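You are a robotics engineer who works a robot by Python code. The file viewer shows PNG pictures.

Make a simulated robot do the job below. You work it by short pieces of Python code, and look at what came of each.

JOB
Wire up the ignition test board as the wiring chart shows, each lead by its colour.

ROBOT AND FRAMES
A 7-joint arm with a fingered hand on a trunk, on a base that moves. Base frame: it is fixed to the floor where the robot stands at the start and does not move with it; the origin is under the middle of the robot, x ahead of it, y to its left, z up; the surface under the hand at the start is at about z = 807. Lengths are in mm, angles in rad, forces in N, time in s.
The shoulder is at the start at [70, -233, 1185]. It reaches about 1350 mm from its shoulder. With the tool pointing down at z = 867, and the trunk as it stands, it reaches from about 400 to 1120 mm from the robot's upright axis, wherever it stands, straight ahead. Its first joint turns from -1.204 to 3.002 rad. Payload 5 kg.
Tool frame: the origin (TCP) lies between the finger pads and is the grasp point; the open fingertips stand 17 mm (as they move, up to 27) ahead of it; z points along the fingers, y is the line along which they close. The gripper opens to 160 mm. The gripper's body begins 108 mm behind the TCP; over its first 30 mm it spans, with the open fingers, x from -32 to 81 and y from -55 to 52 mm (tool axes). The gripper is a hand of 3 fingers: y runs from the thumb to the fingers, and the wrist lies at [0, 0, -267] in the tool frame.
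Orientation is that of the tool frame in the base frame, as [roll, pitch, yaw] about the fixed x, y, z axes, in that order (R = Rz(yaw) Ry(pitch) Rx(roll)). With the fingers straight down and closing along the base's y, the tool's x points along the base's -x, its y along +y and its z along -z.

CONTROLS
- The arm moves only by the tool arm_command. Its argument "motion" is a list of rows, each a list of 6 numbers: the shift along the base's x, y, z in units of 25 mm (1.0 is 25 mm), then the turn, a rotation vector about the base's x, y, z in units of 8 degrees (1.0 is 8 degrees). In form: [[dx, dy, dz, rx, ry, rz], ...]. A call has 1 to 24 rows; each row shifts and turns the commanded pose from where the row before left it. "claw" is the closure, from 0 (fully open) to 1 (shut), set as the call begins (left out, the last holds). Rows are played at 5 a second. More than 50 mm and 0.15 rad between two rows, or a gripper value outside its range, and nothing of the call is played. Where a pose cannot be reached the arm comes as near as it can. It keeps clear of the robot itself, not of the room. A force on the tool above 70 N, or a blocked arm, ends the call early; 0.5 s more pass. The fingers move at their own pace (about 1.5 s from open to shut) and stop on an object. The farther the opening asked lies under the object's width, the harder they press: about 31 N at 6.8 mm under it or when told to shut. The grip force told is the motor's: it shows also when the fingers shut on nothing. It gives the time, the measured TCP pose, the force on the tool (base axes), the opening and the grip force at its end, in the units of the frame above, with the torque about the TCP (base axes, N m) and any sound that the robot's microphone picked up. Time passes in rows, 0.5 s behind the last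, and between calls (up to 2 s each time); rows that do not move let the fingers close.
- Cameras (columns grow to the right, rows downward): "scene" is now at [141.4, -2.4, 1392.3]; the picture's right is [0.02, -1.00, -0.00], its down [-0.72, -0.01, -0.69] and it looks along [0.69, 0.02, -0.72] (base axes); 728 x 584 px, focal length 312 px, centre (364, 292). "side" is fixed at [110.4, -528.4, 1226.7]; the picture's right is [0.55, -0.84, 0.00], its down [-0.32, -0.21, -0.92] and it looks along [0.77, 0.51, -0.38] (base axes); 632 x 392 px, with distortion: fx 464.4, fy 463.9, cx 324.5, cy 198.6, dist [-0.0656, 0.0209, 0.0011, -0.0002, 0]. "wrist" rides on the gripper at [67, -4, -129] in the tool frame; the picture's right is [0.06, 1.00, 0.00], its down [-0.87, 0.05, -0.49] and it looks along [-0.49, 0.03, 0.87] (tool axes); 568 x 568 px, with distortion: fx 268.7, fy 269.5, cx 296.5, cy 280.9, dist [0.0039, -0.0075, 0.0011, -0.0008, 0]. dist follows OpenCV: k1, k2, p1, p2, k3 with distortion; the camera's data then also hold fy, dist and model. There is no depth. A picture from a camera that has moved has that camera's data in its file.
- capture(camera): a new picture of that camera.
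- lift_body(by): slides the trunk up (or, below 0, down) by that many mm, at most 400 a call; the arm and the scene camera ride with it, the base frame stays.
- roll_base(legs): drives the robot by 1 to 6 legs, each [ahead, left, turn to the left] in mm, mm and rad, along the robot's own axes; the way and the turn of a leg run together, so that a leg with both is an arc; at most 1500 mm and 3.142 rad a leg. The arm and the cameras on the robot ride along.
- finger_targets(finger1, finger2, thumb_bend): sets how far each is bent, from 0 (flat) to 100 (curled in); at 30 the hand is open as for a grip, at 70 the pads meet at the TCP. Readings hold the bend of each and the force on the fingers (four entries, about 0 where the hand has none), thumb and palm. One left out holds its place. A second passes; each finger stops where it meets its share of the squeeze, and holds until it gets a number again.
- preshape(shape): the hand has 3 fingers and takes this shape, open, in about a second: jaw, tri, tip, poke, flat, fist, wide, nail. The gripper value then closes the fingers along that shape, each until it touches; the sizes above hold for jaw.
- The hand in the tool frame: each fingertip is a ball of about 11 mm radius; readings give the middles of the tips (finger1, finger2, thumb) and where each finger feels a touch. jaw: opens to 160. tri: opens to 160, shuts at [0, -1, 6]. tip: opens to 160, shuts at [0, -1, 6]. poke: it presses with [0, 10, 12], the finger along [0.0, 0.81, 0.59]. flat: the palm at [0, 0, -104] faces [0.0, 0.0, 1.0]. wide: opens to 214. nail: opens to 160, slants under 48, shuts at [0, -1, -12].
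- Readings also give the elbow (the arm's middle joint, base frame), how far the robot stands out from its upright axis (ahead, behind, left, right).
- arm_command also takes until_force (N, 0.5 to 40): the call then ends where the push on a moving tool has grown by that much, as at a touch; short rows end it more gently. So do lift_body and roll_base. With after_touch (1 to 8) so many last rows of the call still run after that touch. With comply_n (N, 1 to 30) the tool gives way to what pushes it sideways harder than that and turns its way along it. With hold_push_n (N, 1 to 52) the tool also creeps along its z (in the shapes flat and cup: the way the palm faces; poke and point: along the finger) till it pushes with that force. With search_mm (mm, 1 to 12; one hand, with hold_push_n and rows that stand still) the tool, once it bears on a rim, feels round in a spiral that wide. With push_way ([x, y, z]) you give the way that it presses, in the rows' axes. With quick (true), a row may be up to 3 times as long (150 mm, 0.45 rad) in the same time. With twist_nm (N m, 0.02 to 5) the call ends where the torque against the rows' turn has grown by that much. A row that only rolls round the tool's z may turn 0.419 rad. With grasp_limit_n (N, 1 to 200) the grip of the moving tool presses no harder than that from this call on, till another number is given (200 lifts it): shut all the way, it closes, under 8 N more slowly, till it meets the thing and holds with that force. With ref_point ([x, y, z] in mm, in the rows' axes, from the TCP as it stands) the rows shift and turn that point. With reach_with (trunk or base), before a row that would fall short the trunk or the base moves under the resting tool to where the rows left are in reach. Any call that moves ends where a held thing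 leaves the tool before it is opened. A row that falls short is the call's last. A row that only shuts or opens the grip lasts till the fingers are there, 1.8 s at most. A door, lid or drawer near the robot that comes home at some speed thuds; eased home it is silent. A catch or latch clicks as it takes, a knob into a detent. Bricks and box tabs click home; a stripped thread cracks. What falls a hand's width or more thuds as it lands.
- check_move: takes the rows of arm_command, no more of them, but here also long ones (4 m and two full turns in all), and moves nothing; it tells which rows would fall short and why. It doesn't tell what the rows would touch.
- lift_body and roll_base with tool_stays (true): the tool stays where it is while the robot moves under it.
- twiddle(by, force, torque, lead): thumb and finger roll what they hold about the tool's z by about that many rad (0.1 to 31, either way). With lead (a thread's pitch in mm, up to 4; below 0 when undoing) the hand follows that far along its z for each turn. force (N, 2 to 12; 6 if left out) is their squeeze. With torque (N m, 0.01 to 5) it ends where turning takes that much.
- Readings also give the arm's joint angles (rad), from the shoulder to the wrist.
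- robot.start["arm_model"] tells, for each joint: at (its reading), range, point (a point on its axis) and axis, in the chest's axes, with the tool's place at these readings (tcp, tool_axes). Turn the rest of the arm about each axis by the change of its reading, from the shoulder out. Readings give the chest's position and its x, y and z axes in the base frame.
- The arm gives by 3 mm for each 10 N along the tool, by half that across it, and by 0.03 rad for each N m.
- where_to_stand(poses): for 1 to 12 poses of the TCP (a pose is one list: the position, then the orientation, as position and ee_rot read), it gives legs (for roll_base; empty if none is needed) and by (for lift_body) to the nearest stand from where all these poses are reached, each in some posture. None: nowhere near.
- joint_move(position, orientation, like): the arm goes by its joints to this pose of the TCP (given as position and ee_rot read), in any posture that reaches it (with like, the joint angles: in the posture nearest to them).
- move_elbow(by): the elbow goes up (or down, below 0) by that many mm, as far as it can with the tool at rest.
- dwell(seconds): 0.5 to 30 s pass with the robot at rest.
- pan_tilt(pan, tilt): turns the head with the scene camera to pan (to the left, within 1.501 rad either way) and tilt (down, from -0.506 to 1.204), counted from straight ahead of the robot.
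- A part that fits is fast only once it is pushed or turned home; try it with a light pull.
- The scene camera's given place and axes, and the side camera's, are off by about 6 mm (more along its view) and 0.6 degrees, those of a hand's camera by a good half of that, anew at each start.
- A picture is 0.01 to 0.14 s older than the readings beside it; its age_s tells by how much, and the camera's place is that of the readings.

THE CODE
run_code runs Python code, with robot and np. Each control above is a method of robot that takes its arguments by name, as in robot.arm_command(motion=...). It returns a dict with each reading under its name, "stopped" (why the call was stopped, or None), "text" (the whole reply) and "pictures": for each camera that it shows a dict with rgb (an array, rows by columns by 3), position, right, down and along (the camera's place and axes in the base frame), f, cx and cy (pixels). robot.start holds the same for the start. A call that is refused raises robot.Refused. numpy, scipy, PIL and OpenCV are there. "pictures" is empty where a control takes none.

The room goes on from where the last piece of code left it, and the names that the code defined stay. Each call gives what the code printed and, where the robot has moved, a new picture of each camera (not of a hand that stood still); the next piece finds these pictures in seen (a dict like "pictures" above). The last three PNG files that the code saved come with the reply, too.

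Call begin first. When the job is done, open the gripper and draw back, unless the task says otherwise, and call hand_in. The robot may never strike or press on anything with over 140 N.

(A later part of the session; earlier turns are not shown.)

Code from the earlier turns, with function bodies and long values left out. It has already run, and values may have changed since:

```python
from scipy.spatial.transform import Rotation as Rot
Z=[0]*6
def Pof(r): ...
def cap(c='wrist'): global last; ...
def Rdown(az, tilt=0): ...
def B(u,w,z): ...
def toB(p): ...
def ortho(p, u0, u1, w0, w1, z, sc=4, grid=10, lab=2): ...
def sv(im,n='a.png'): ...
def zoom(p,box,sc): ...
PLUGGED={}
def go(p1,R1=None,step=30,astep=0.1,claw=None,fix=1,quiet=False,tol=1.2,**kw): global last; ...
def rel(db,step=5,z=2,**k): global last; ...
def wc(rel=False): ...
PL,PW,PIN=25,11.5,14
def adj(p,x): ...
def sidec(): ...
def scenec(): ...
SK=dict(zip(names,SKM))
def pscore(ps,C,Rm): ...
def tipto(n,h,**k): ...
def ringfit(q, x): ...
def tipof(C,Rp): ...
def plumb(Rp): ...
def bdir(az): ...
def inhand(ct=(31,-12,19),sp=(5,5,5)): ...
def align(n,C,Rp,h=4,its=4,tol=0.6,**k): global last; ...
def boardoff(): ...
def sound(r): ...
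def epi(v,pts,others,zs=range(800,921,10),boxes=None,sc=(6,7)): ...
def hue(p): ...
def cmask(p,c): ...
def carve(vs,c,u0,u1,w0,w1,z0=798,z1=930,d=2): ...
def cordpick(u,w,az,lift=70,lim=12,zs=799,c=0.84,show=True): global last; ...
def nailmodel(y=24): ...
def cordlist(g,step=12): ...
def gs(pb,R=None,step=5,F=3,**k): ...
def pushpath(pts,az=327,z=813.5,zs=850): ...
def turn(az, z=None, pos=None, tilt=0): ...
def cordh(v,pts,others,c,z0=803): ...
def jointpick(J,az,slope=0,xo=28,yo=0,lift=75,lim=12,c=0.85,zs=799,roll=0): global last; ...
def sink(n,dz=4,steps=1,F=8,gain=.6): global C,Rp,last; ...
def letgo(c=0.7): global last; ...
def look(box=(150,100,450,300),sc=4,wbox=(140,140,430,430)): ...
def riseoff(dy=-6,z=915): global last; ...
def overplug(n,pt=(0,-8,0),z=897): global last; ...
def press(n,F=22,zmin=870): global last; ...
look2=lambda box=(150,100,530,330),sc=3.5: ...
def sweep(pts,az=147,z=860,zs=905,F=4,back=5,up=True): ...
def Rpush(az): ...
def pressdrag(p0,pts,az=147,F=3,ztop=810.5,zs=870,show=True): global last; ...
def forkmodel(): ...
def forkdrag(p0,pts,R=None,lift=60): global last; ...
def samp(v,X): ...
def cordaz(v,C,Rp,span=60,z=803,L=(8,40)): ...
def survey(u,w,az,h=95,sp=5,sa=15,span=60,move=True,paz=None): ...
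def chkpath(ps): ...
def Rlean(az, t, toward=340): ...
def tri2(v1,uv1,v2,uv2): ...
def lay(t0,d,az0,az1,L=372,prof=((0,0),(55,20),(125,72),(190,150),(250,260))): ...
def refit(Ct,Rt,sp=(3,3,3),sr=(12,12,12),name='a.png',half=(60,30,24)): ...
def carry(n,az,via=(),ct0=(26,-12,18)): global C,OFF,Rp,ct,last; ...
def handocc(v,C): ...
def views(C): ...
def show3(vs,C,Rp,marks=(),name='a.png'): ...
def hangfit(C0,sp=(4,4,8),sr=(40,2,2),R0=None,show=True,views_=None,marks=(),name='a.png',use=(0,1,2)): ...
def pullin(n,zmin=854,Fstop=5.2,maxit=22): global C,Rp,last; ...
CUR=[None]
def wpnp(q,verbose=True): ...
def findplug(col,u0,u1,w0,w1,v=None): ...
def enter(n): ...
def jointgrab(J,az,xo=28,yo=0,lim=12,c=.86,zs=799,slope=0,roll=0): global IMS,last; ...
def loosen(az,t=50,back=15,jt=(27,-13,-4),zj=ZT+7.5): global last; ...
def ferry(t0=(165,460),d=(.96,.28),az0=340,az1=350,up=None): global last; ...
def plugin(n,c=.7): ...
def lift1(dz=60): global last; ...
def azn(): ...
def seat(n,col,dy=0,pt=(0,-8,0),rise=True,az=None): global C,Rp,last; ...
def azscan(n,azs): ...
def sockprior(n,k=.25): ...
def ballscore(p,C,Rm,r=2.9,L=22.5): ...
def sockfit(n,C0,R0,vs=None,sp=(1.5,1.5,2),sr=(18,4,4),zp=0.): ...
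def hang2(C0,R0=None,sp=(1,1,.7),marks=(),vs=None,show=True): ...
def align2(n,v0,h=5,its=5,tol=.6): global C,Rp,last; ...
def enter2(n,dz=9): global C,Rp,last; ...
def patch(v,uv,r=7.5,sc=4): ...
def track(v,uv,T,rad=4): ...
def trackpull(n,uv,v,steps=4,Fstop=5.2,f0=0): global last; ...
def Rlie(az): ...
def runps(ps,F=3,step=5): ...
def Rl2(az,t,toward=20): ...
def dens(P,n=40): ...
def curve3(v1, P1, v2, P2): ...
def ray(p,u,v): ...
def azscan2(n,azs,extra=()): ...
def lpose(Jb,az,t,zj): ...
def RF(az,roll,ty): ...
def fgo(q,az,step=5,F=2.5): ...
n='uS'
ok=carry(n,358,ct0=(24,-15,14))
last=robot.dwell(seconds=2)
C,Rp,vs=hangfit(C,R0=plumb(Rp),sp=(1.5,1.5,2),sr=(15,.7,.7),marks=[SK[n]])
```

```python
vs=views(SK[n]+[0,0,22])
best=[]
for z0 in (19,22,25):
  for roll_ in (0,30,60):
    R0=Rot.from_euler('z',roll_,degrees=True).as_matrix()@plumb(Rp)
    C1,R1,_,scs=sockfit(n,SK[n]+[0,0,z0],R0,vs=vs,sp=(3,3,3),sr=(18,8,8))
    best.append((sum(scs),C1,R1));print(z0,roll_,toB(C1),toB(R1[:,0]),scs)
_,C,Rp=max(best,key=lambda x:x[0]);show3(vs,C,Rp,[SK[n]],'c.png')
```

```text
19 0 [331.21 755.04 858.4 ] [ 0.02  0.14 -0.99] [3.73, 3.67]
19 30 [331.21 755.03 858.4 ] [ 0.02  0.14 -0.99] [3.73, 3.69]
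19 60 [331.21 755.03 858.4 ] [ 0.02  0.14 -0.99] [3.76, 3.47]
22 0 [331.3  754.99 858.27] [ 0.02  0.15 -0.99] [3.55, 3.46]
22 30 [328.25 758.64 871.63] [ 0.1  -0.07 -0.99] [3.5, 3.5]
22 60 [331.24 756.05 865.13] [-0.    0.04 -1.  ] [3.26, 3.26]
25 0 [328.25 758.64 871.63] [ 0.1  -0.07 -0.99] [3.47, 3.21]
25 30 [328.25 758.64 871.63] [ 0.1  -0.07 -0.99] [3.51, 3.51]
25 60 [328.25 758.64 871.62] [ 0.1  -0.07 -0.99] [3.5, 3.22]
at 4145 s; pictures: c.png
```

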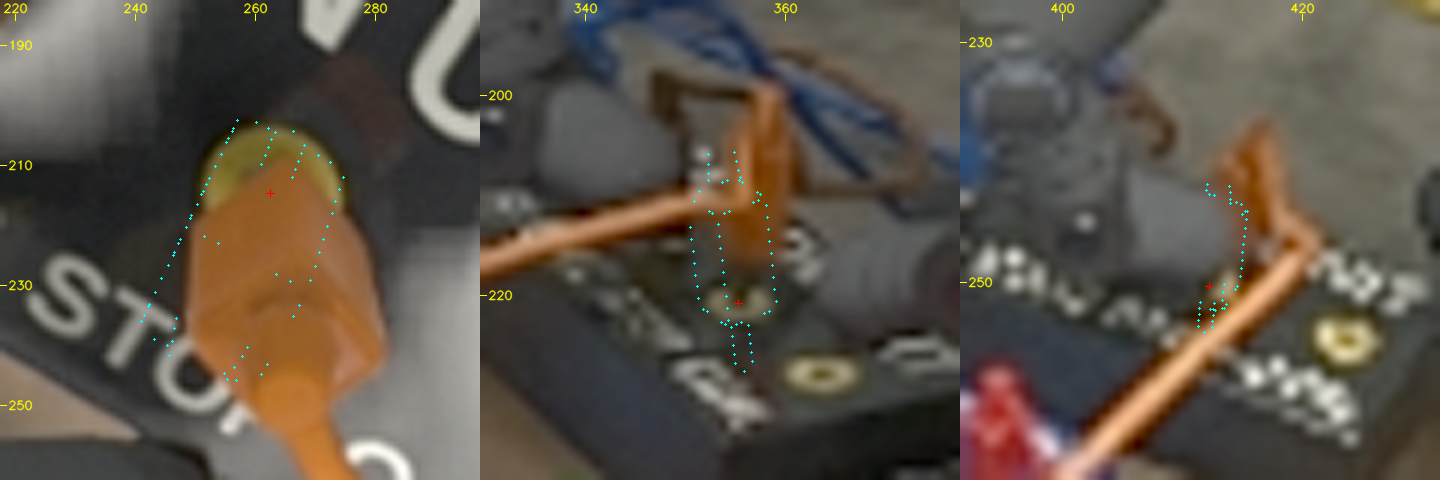

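```python
C1,R1=best[6][1:]
C,Rp,_,scs=sockfit(n,C1,R1,vs=vs,sp=(1,1,1),sr=(10,3,3),zp=0)
print(toB(C),toB(Rp[:,0]),scs,'top',toB(C-Rp[:,0]*22.5-SK[n]),'tip',toB(C+Rp[:,0]*26.5-SK[n]))
show3(vs,C,Rp,[SK[n]],'c.png')
sv(np.hstack([zoom(cap('side'),(310,170,400,250),9),zoom(cap('scene'),(375,215,465,295),9)]),'b.png')
```

```text
[328.25 758.64 871.63] [ 0.1  -0.07 -0.99] [3.53, 3.53] top [-5.4   3.5  46.63] tip [-0.35 -0.11 -1.97]
at 4145 s; pictures: c.png, b.png
```

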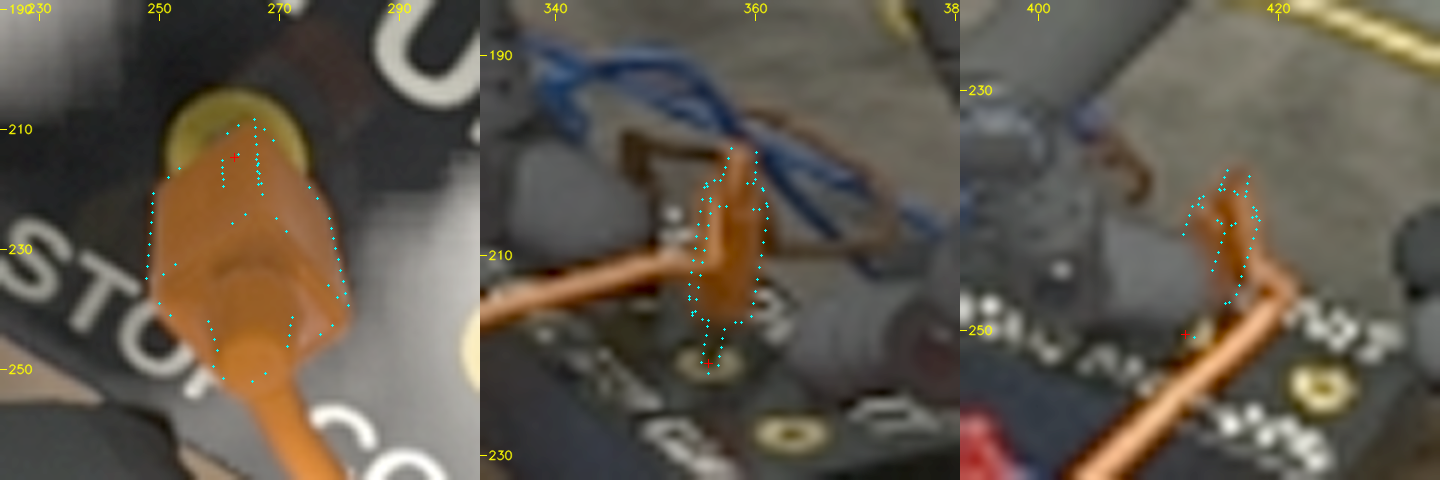

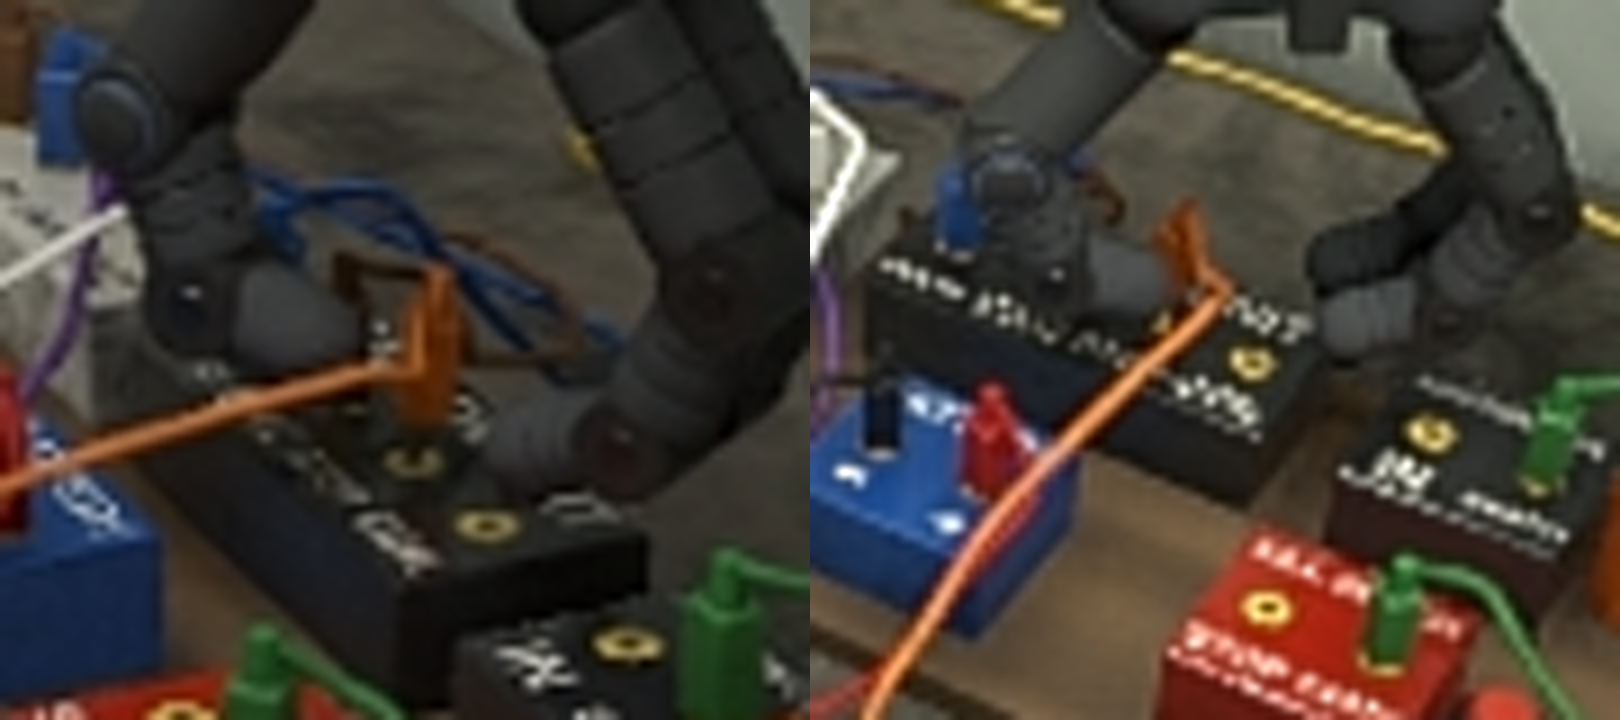

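```python
riseoff(0,z=918)
vs=views(C)
C,Rp,_,scs=sockfit(n,C,Rp,vs=vs,sp=(1.5,1.5,1),sr=(10,4,4),zp=0)
print(toB(C),toB(Rp[:,0]),scs,'top',toB(C-Rp[:,0]*22.5-SK[n]),'tip',toB(C+Rp[:,0]*26.5-SK[n]))
show3(vs,C,Rp,[SK[n]],'c.png')
```

```text
t 4148.8 pos [790.2, -153.4, 916.8] rot [3.137, 0.006, -0.035] F [0.8, 0.1, 0.9] T [-0.01, 0.0, -0.03] w 38.9 gf 0.0 stop None
[328.26 758.3  872.02] [ 0.12 -0.04 -0.99] [4.04, 4.04] top [-5.68  2.35 47.04] tip [ 0.01  0.51 -1.6 ]
at 4149 s; pictures: scene, wrist, side, c.png
```

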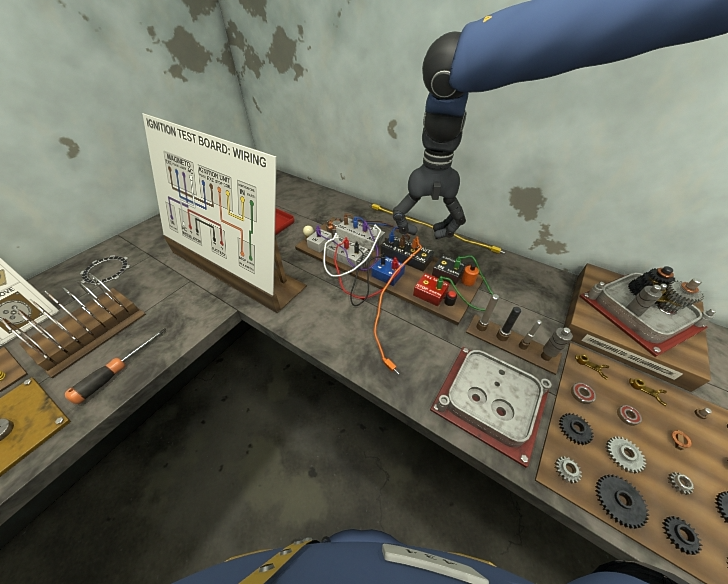

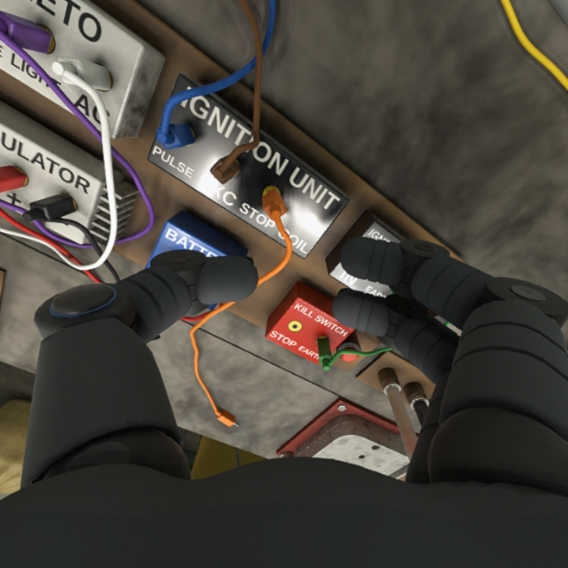

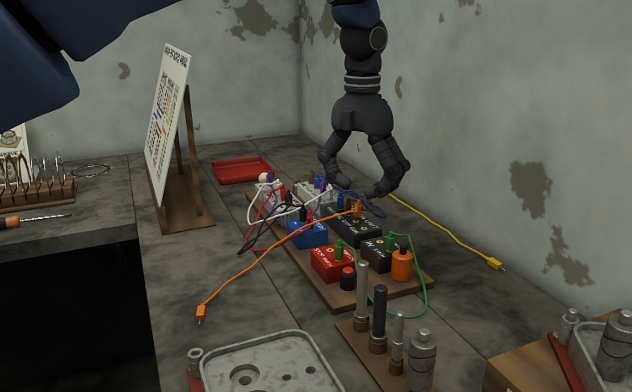

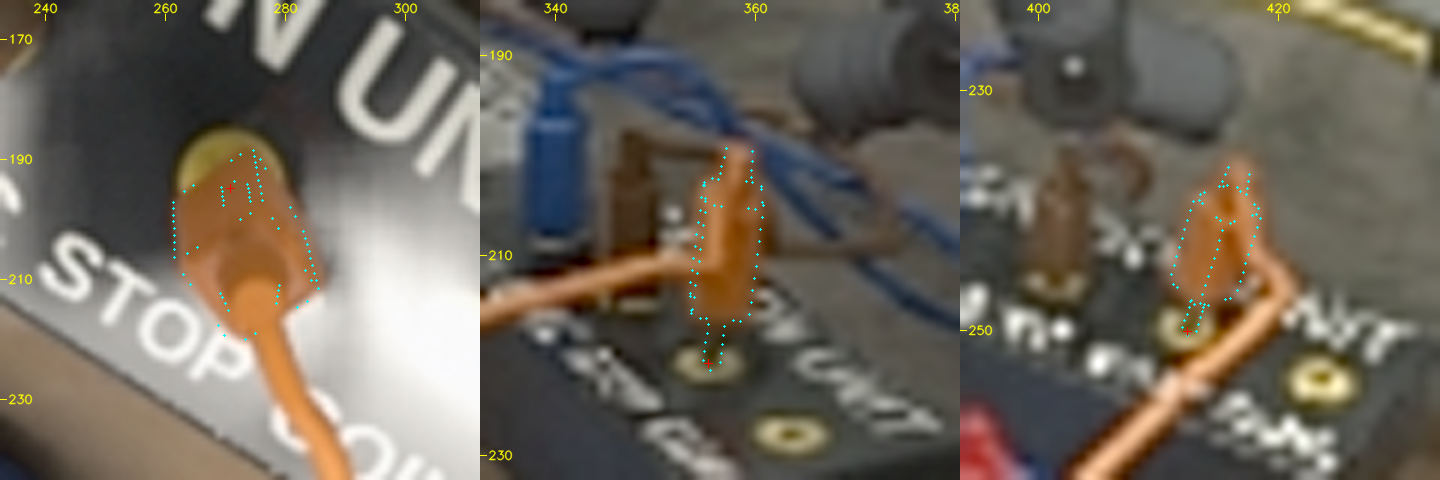

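```python
top=C-Rp[:,0]*22.5;top=SK[n]+B(-5.6,2.8,47)
az=375;R=Rdown(az);pt=np.array([0,-10,0.])
go(Pof(last),R,quiet=True,fix=0,until_force=3)
q=wc(True);off=q['position']-wpnp(q,False)['position'];off[2]=0;print('off',toB(off))
if np.linalg.norm(off)>2.5: off*=2.5/np.linalg.norm(off)
last=robot.arm_command(motion=[Z]*8,claw=1.0,grasp_limit_n=20);print(last['fingertips'])
p=top-R@pt+off;p[2]=Pof(last)[2];go(p,R,step=8,quiet=True,fix=0,until_force=3)
p[2]=903;go(p,R,step=4,quiet=True,tol=.6,fix=2,until_force=3);print('err',toB(Pof(last)-p))
ims=[]
def snap():
    ims.append(np.vstack([zoom(cap('side'),(335,175,380,230),7),zoom(cap('scene'),(392,212,437,262),7)]))
snap()
for k in range(8):
    last=robot.arm_command(motion=[[0,0,-1.5/25,0,0,0]]+[Z]*5)
    f=np.array(last['mean force']);print('%.1f'%Pof(last)[2],toB(f),last['finger forces'],toB(Pof(last)-p)[:2])
    if k>1: snap()
    if f[2]>.9 or last['finger forces'][4]>5: break
sv(np.hstack(ims[-5:]),'b.png')
```

```text
off [ 0.76 -1.01  0.  ]
[[15.0, 4.0, -12.8], [-15.6, 3.5, -13.1], [0.6, -7.2, -15.8]]
err [ 0.47  0.15 -0.1 ]
900.0 [ 0.03  0.28 -0.05] [0.1, 0.1, 0.0, 0.0, 0.0, 0.0] [ 1.73 -0.31]
899.4 [-0.01 -0.   -0.04] [0.1, 0.1, 0.1, 0.1, 0.1, 0.1] [ 0.67 -0.46]
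898.9 [ 0.28 -0.12  0.07] [0.0, 0.0, 0.1, 0.0, 0.1, 0.0] [ 0.62 -0.54]
896.2 [ 0.06  0.03 -0.1 ] [0.1, 0.0, 0.1, 0.1, 0.1, 0.0] [1.61 0.25]
895.4 [-0.02  0.07 -0.25] [0.0, 0.1, 0.1, 0.0, 0.1, 0.1] [1.33 0.19]
893.6 [-0.07 -0.22 -0.01] [0.0, 0.0, 0.1, 0.1, 0.0, 0.0] [ 1.14 -0.28]
892.7 [ 0.07 -0.07 -0.13] [0.0, 0.0, 0.1, 0.0, 0.0, 0.1] [1.19 0.16]
890.9 [-0.06 -0.16  0.03] [0.0, 0.0, 0.1, 0.1, 0.0, 0.0] [1.74 0.64]
at 4172 s; pictures: scene, wrist, side, b.png
```

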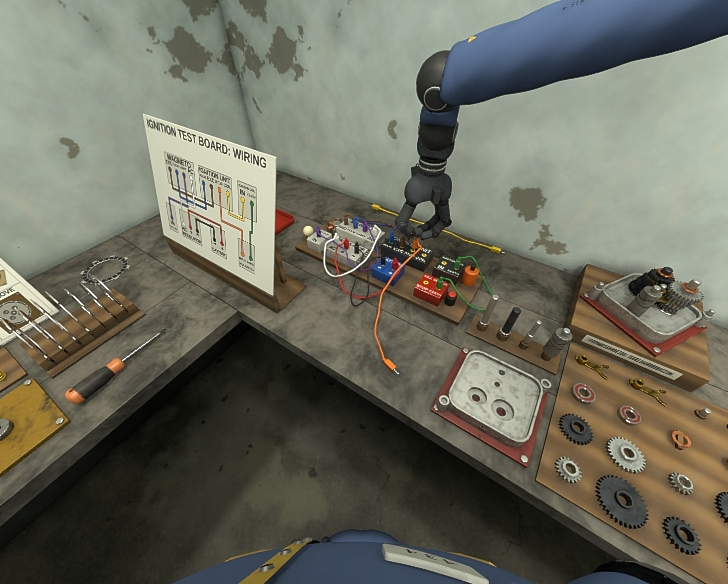

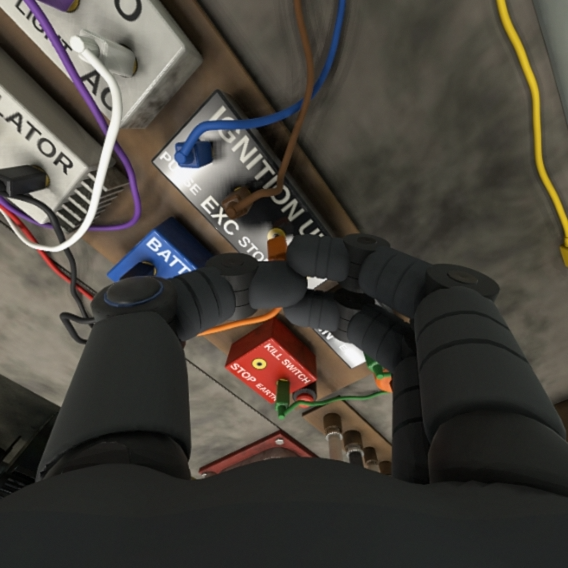

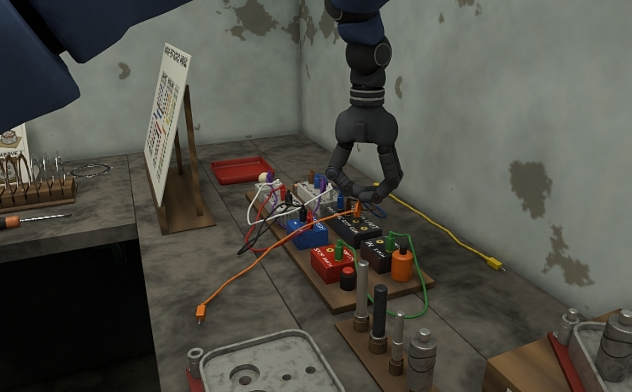

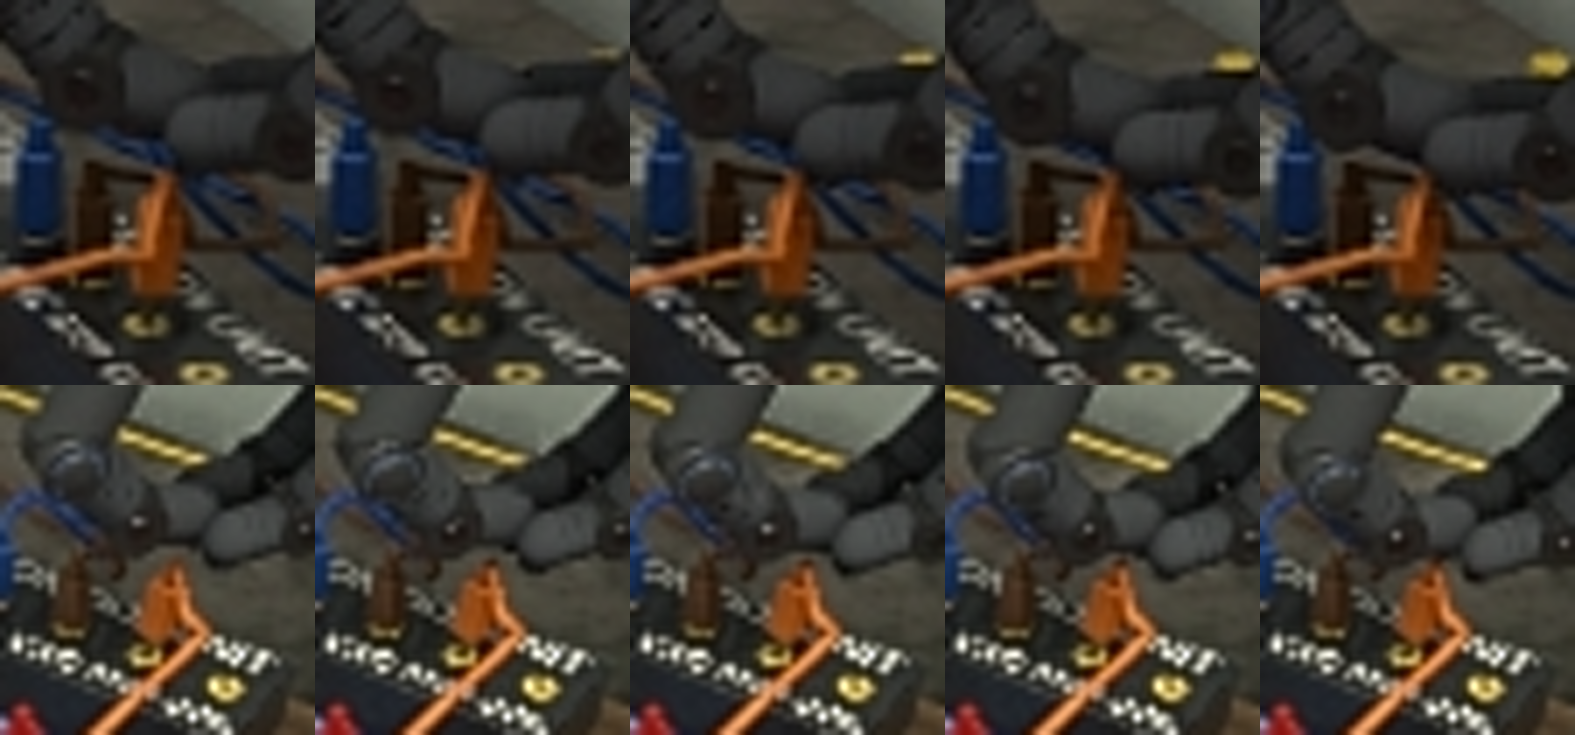

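```python
ims=[]
rel((-1.0,-.3,0),z=3)
for k in range(7):
    last=robot.arm_command(motion=[[0,0,-1./25,0,0,0]]+[Z]*5)
    f=np.array(last['mean force']);print('%.1f'%Pof(last)[2],toB(f),last['finger forces'],toB(Pof(last)-p)[:2],last['fingertips'][2])
    snap()
    if f[2]>.9 or last['finger forces'][4]>5: break
sv(np.hstack(ims[-5:]),'b.png')
```

```text
890.2 [ 0.37 -0.02  0.23] [0.0, 0.0, 0.0, 0.0, 0.0, 0.0] [1.74 0.64] [0.6, -7.2, -15.8]
889.7 [-0.05 -0.   -0.01] [0.0, 0.0, 0.0, 0.0, 0.1, 0.1] [1.74 0.64] [0.6, -7.2, -15.8]
888.0 [-0.1  -0.14 -0.24] [0.0, 0.0, 0.0, 0.1, 0.1, 0.0] [ 0.84 -0.2 ] [0.6, -7.2, -15.8]
887.0 [-0.03  0.02  1.09] [0.0, 0.0, 0.0, 0.0, 0.0, 0.0] [ 1.15 -0.64] [0.6, -7.2, -15.8]
at 4181 s; pictures: scene, wrist, side, b.png
```

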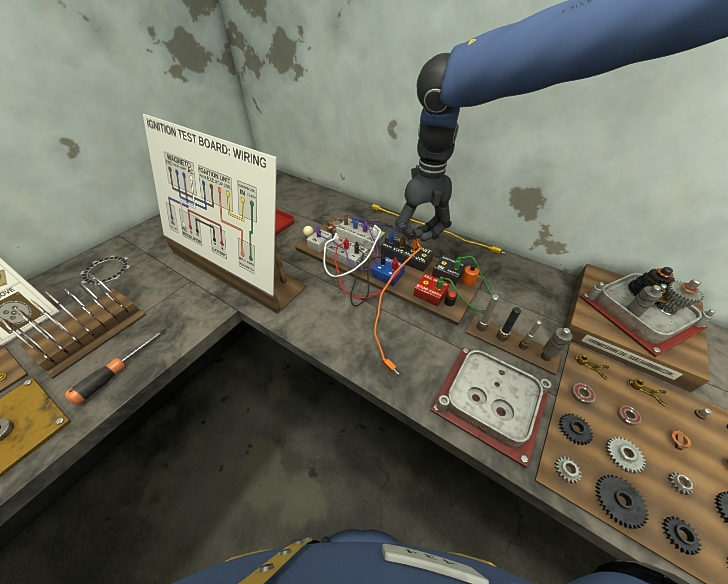

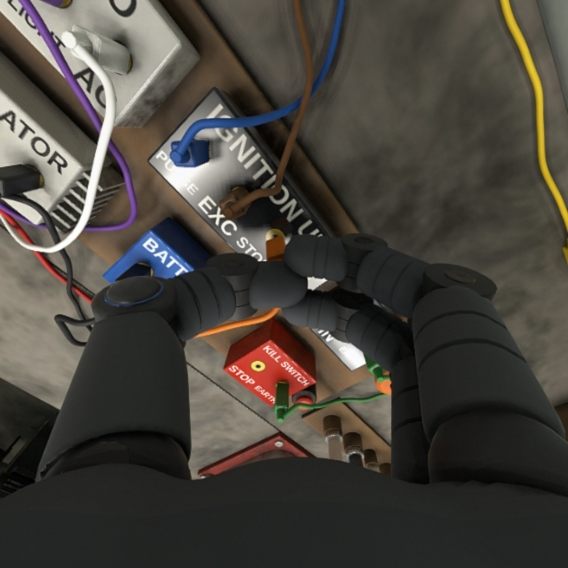

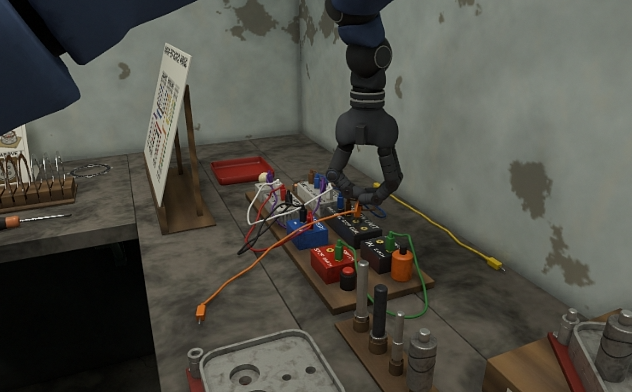

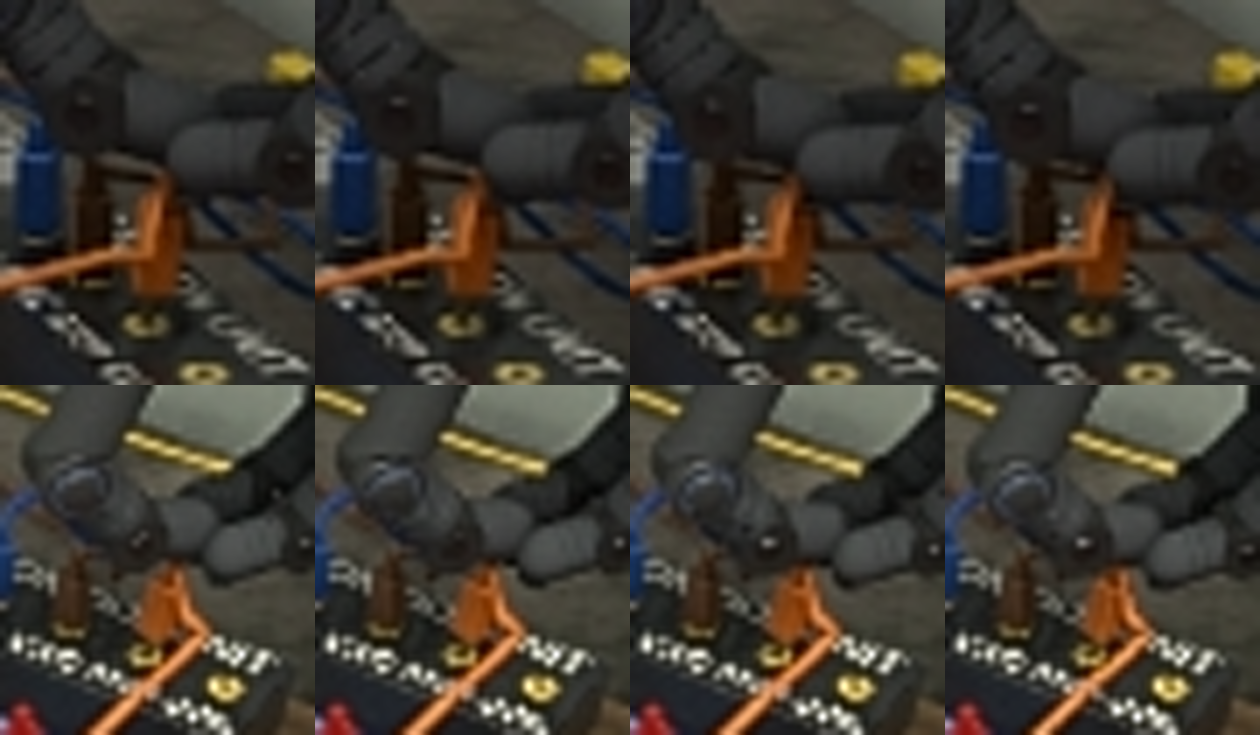

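```python
ims=[];p0=Pof(last).copy()
for k in range(4):
    dz=.6 if f[2]<1.5 else (.3 if f[2]<2.5 else 0)
    d=B(1.35,-.68,-dz)
    last=robot.arm_command(motion=[[*map(float,d/25),0,0,0]]+[Z]*5)
    f=np.array(last['mean force']);print('%.1f'%Pof(last)[2],toB(f),last['finger forces'],toB(Pof(last)-p0)[:2],last.get('sound'))
    snap()
sv(np.hstack(ims[-5:]),'b.png')
```

```text
886.2 [-0.22  0.2   2.22] [0.1, 0.0, 0.1, 0.1, 0.0, 0.0] [ 0.2  -0.61] None
886.8 [-0.08 -0.08  1.9 ] [0.0, 0.1, 0.0, 0.1, 0.1, 0.2] [ 2.03 -0.73] None
887.2 [0.09 0.58 2.89] [0.0, 0.0, 0.0, 0.1, 0.0, 0.0] [ 3.86 -0.12] None
886.4 [-0.17  0.23  3.61] [0.1, 0.0, 0.1, 0.0, 0.1, 0.0] [ 6.02 -2.84] None
at 4189 s; pictures: scene, wrist, side, b.png
```

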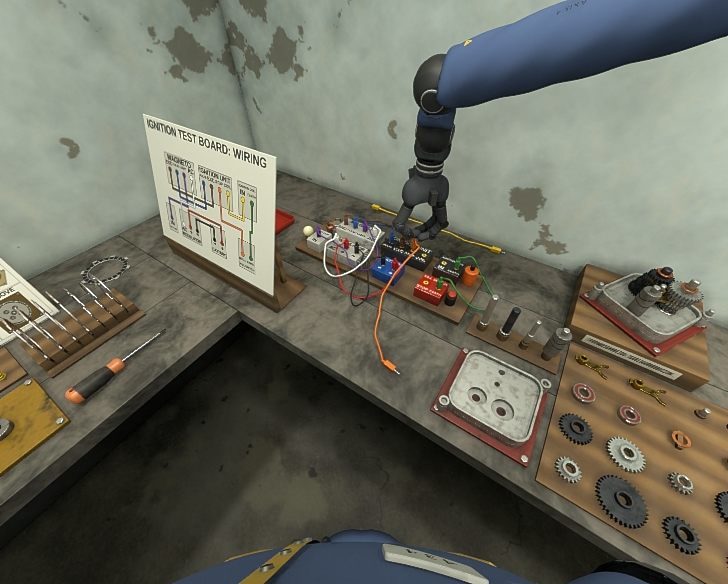

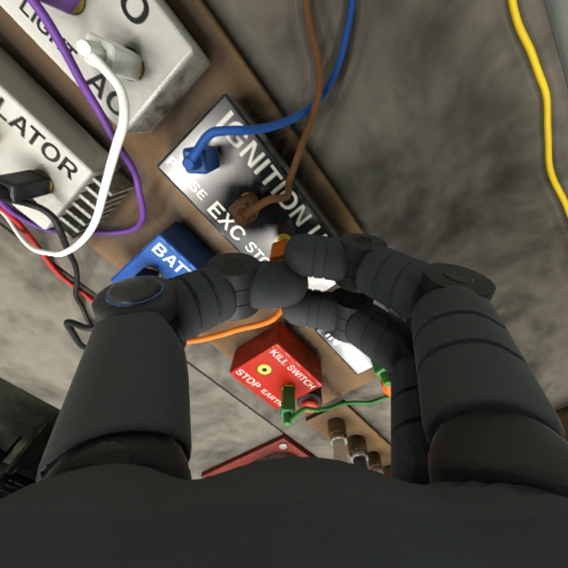

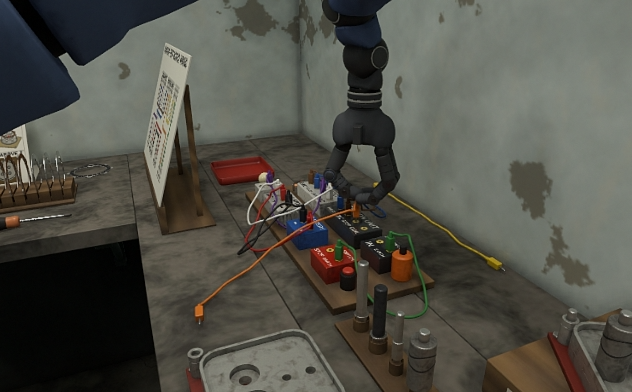

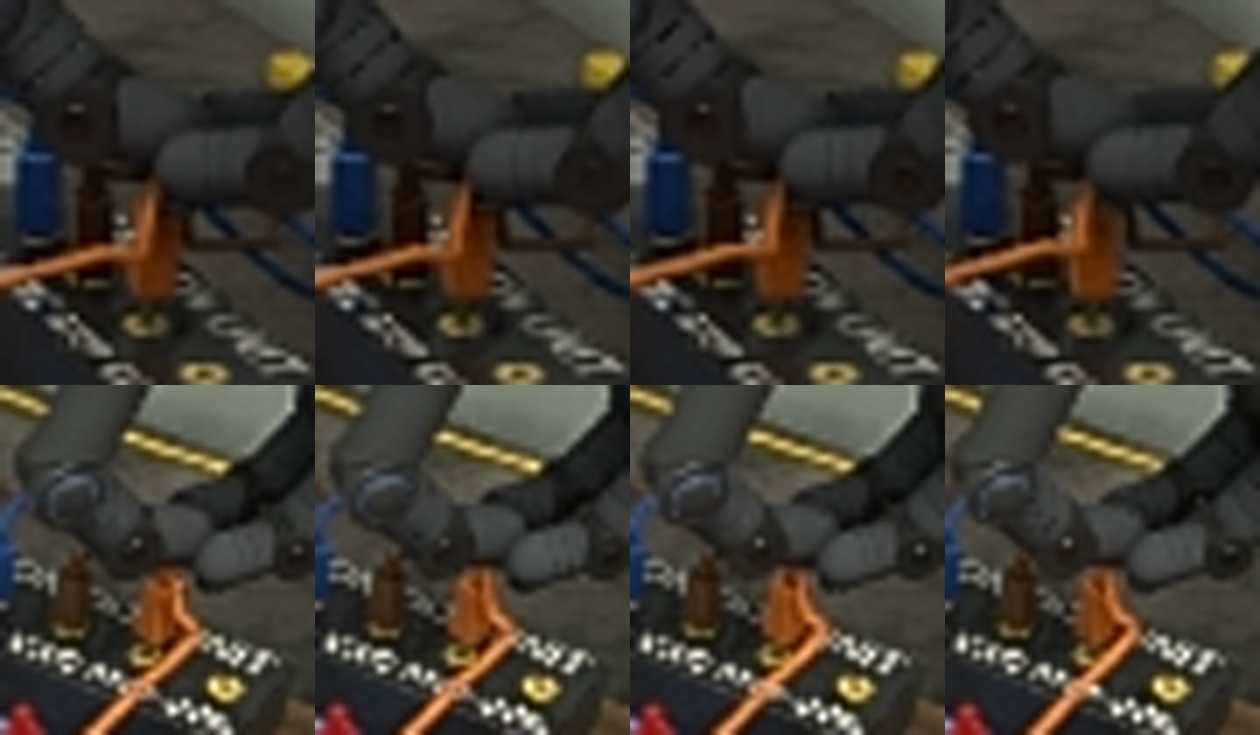

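```python
ims=[]
for k in range(6):
    last=robot.arm_command(motion=[[0,0,-1.8/25,0,0,0]]+[Z]*4)
    f=np.array(last['mean force']);print('%.1f'%Pof(last)[2],toB(f),toB(Pof(last)-p0)[:2],last.get('sound'))
    snap()
    if f[2]>11 or np.linalg.norm(f[:2])>3: break
sv(np.hstack(ims[-5:]),'b.png')
```

```text
885.2 [0.21 0.34 2.3 ] [ 5.12 -1.66] None
883.6 [0.07 0.11 3.64] [ 5.26 -1.27] None
882.8 [0.09 0.38 5.61] [ 4.8  -2.16] None
881.6 [-0.23  0.4   7.87] [ 5.5  -0.71] None
880.6 [-0.59  0.65  9.8 ] [ 6.28 -0.98] None
877.3 [0.08 0.18 7.85] [ 5.23 -1.49] None
at 4199 s; pictures: scene, wrist, side, b.png
```

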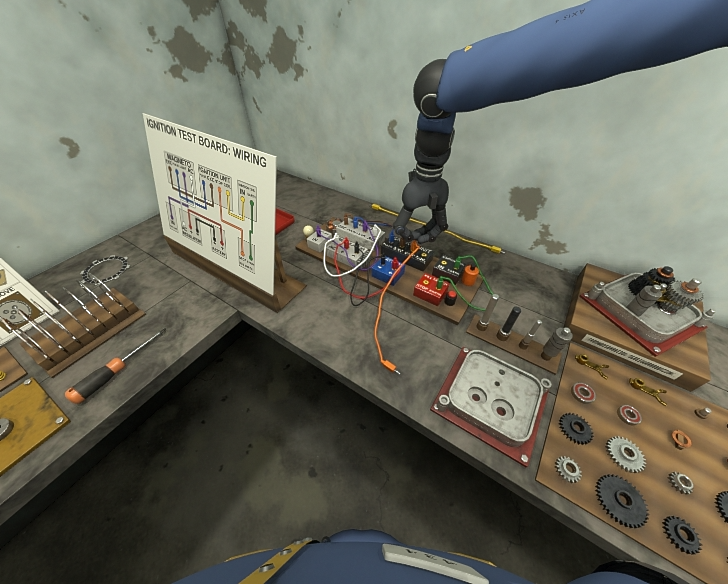

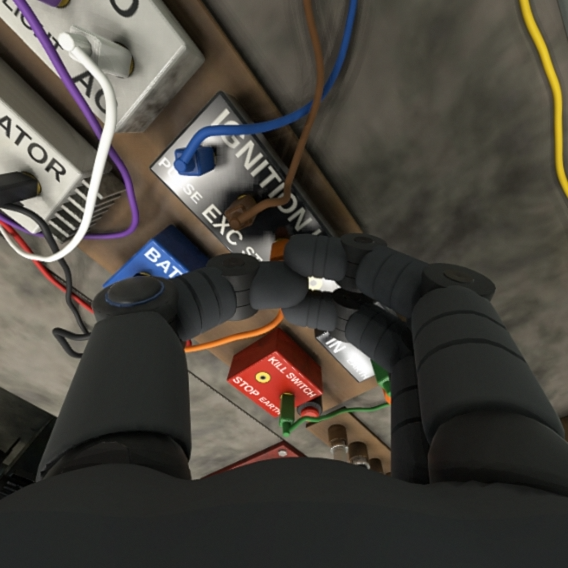

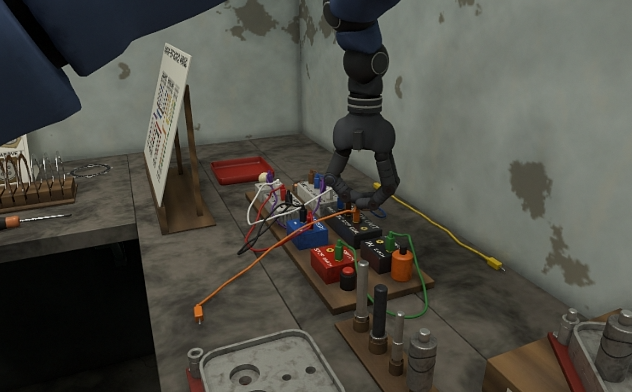

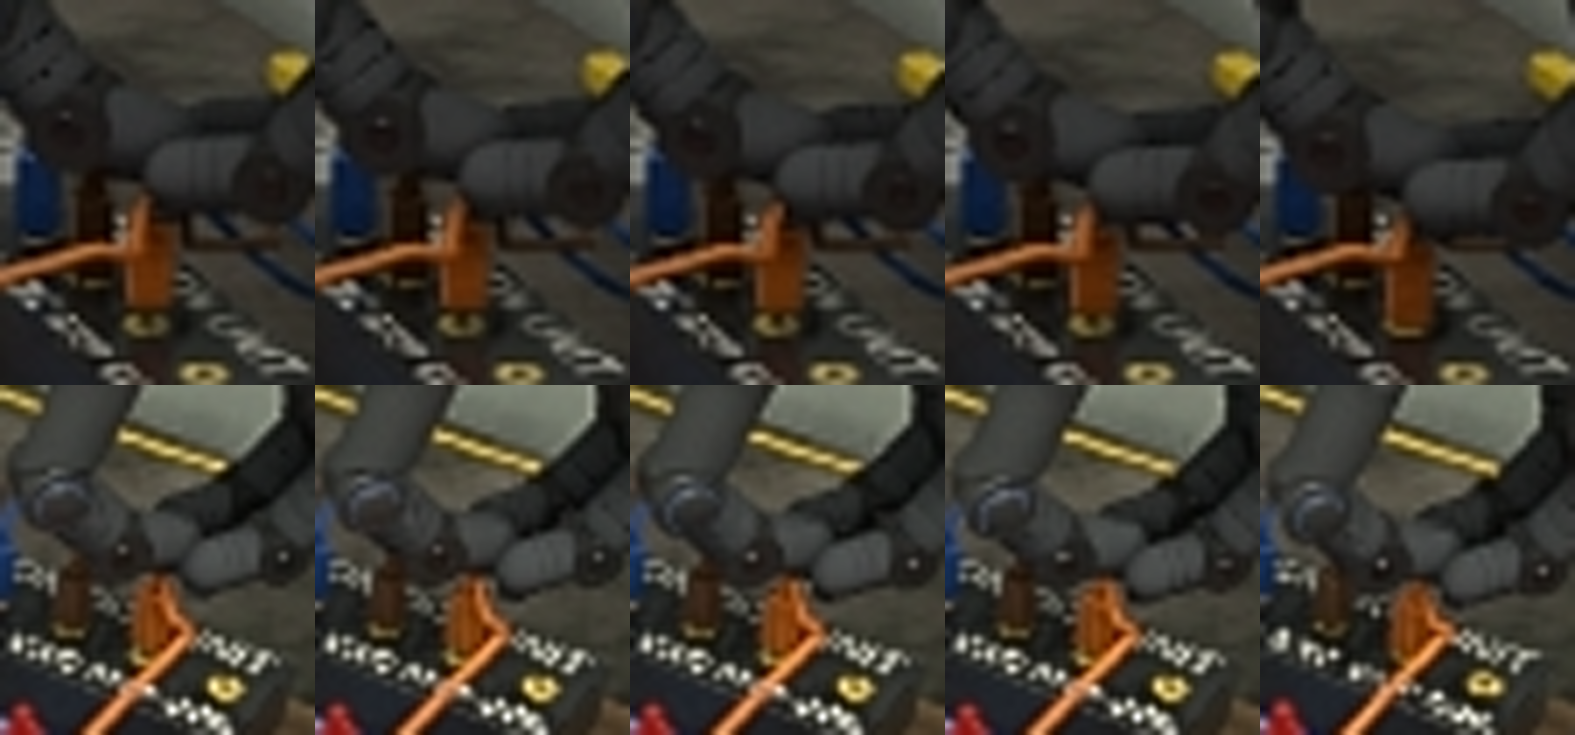

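```python
press(n,F=20)
rel((0,0,35),step=5);last=robot.arm_command(motion=[Z]*5,claw=.7,grasp_limit_n=200)
C,Rp,vs,scs=sockfit(n,SK[n]+[0,0,13],plumb(Rp),sp=(1,1,4),sr=(40,2,2));print('after',toB(C),toB(Rp[:,0]),scs);show3(vs,C,Rp,[SK[n]],'c.png')
if C[2]<861.7: PLUGGED[n]='orange'
print(PLUGGED)
v=wc(True);sv(ortho(v,90,360,370,640,805,sc=3),'b.png')
```

```text
z 875.9 [-0.89  0.46  9.6 ]  
  z 875.9 [-0.42 -2.47 14.7 ]  
  z 875.4 [ 0.99 -1.24 18.8 ]  
  z 876.7 [ 0.45 -3.16 22.2 ]  
after [330.78 756.52 858.  ] [ 0.01  0.03 -1.  ] [4.81, 4.81]
{'mL': 'purple', 'lIN': 'purple', 'r+': 'red', 'b+': 'red', 'r-': 'black', 'b-': 'black', 'rAC': 'white', 'mAC': 'white', 'mP': 'blue', 'uP': 'blue', 'uE': 'brown', 'mE': 'brown', 'cE': 'green', 'kE': 'green', 'uS': 'orange'}
at 4210 s; pictures: scene, wrist, side, c.png, b.png
```

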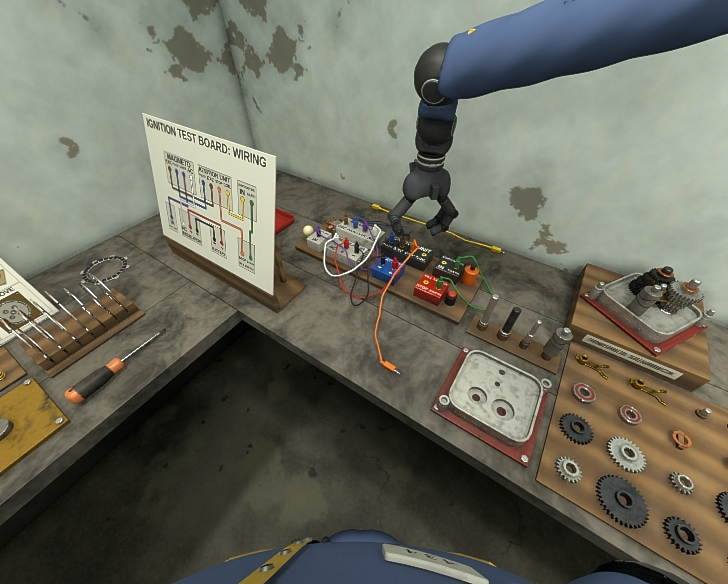

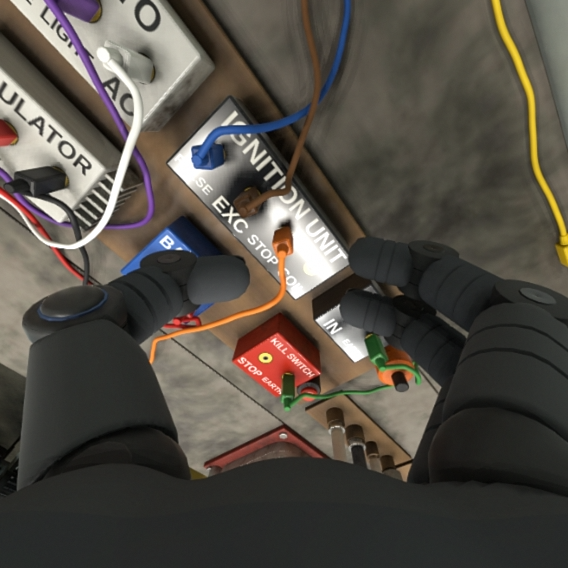

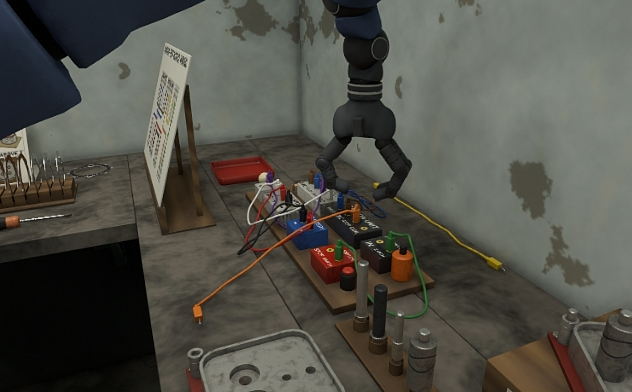

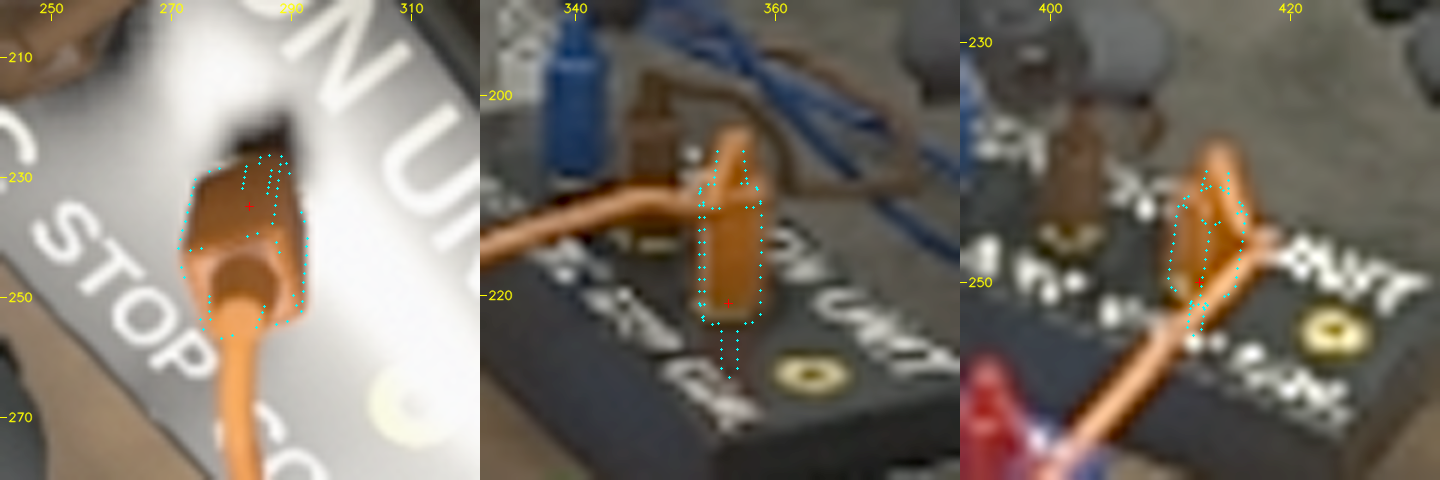

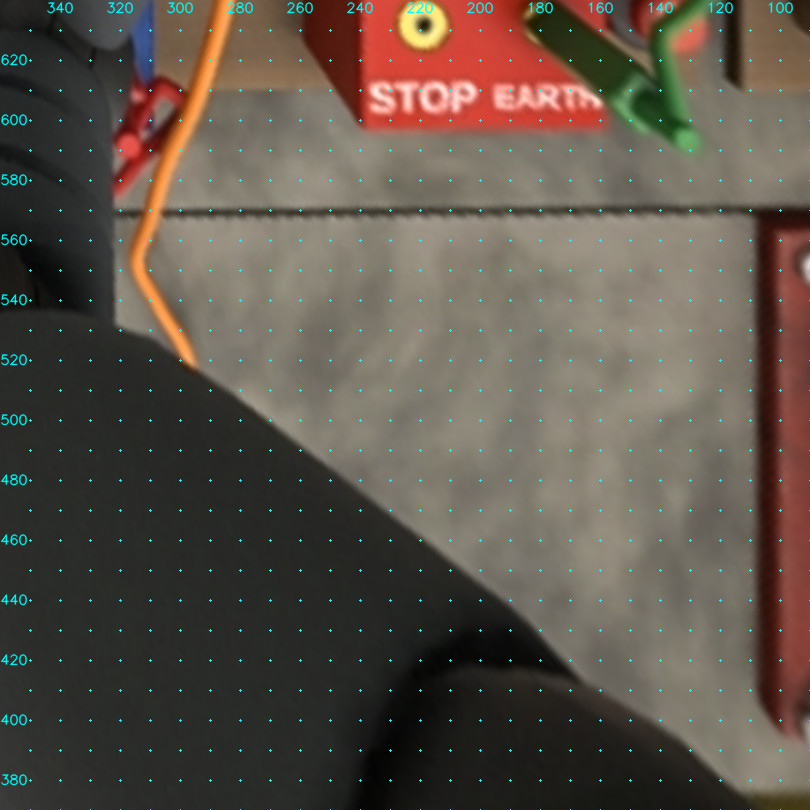

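```python
CUR[0]=None
gs(toB(Pof(last))+[0,0,60],step=8)
last=robot.arm_command(motion=[Z]*5,claw=.86)
ps=[((280,620,985),Rdown(320)),((240,520,960),Rdown(250)),((220,460,900),Rdown(180))]
print(runps(ps,step=10))
v=wc(True);sv(ortho(v,130,330,370,570,805,sc=4),'b.png')
```

```text
[2, 5, 8] every row is in reach

True
at 4234 s; pictures: scene, wrist, side, b.png
```

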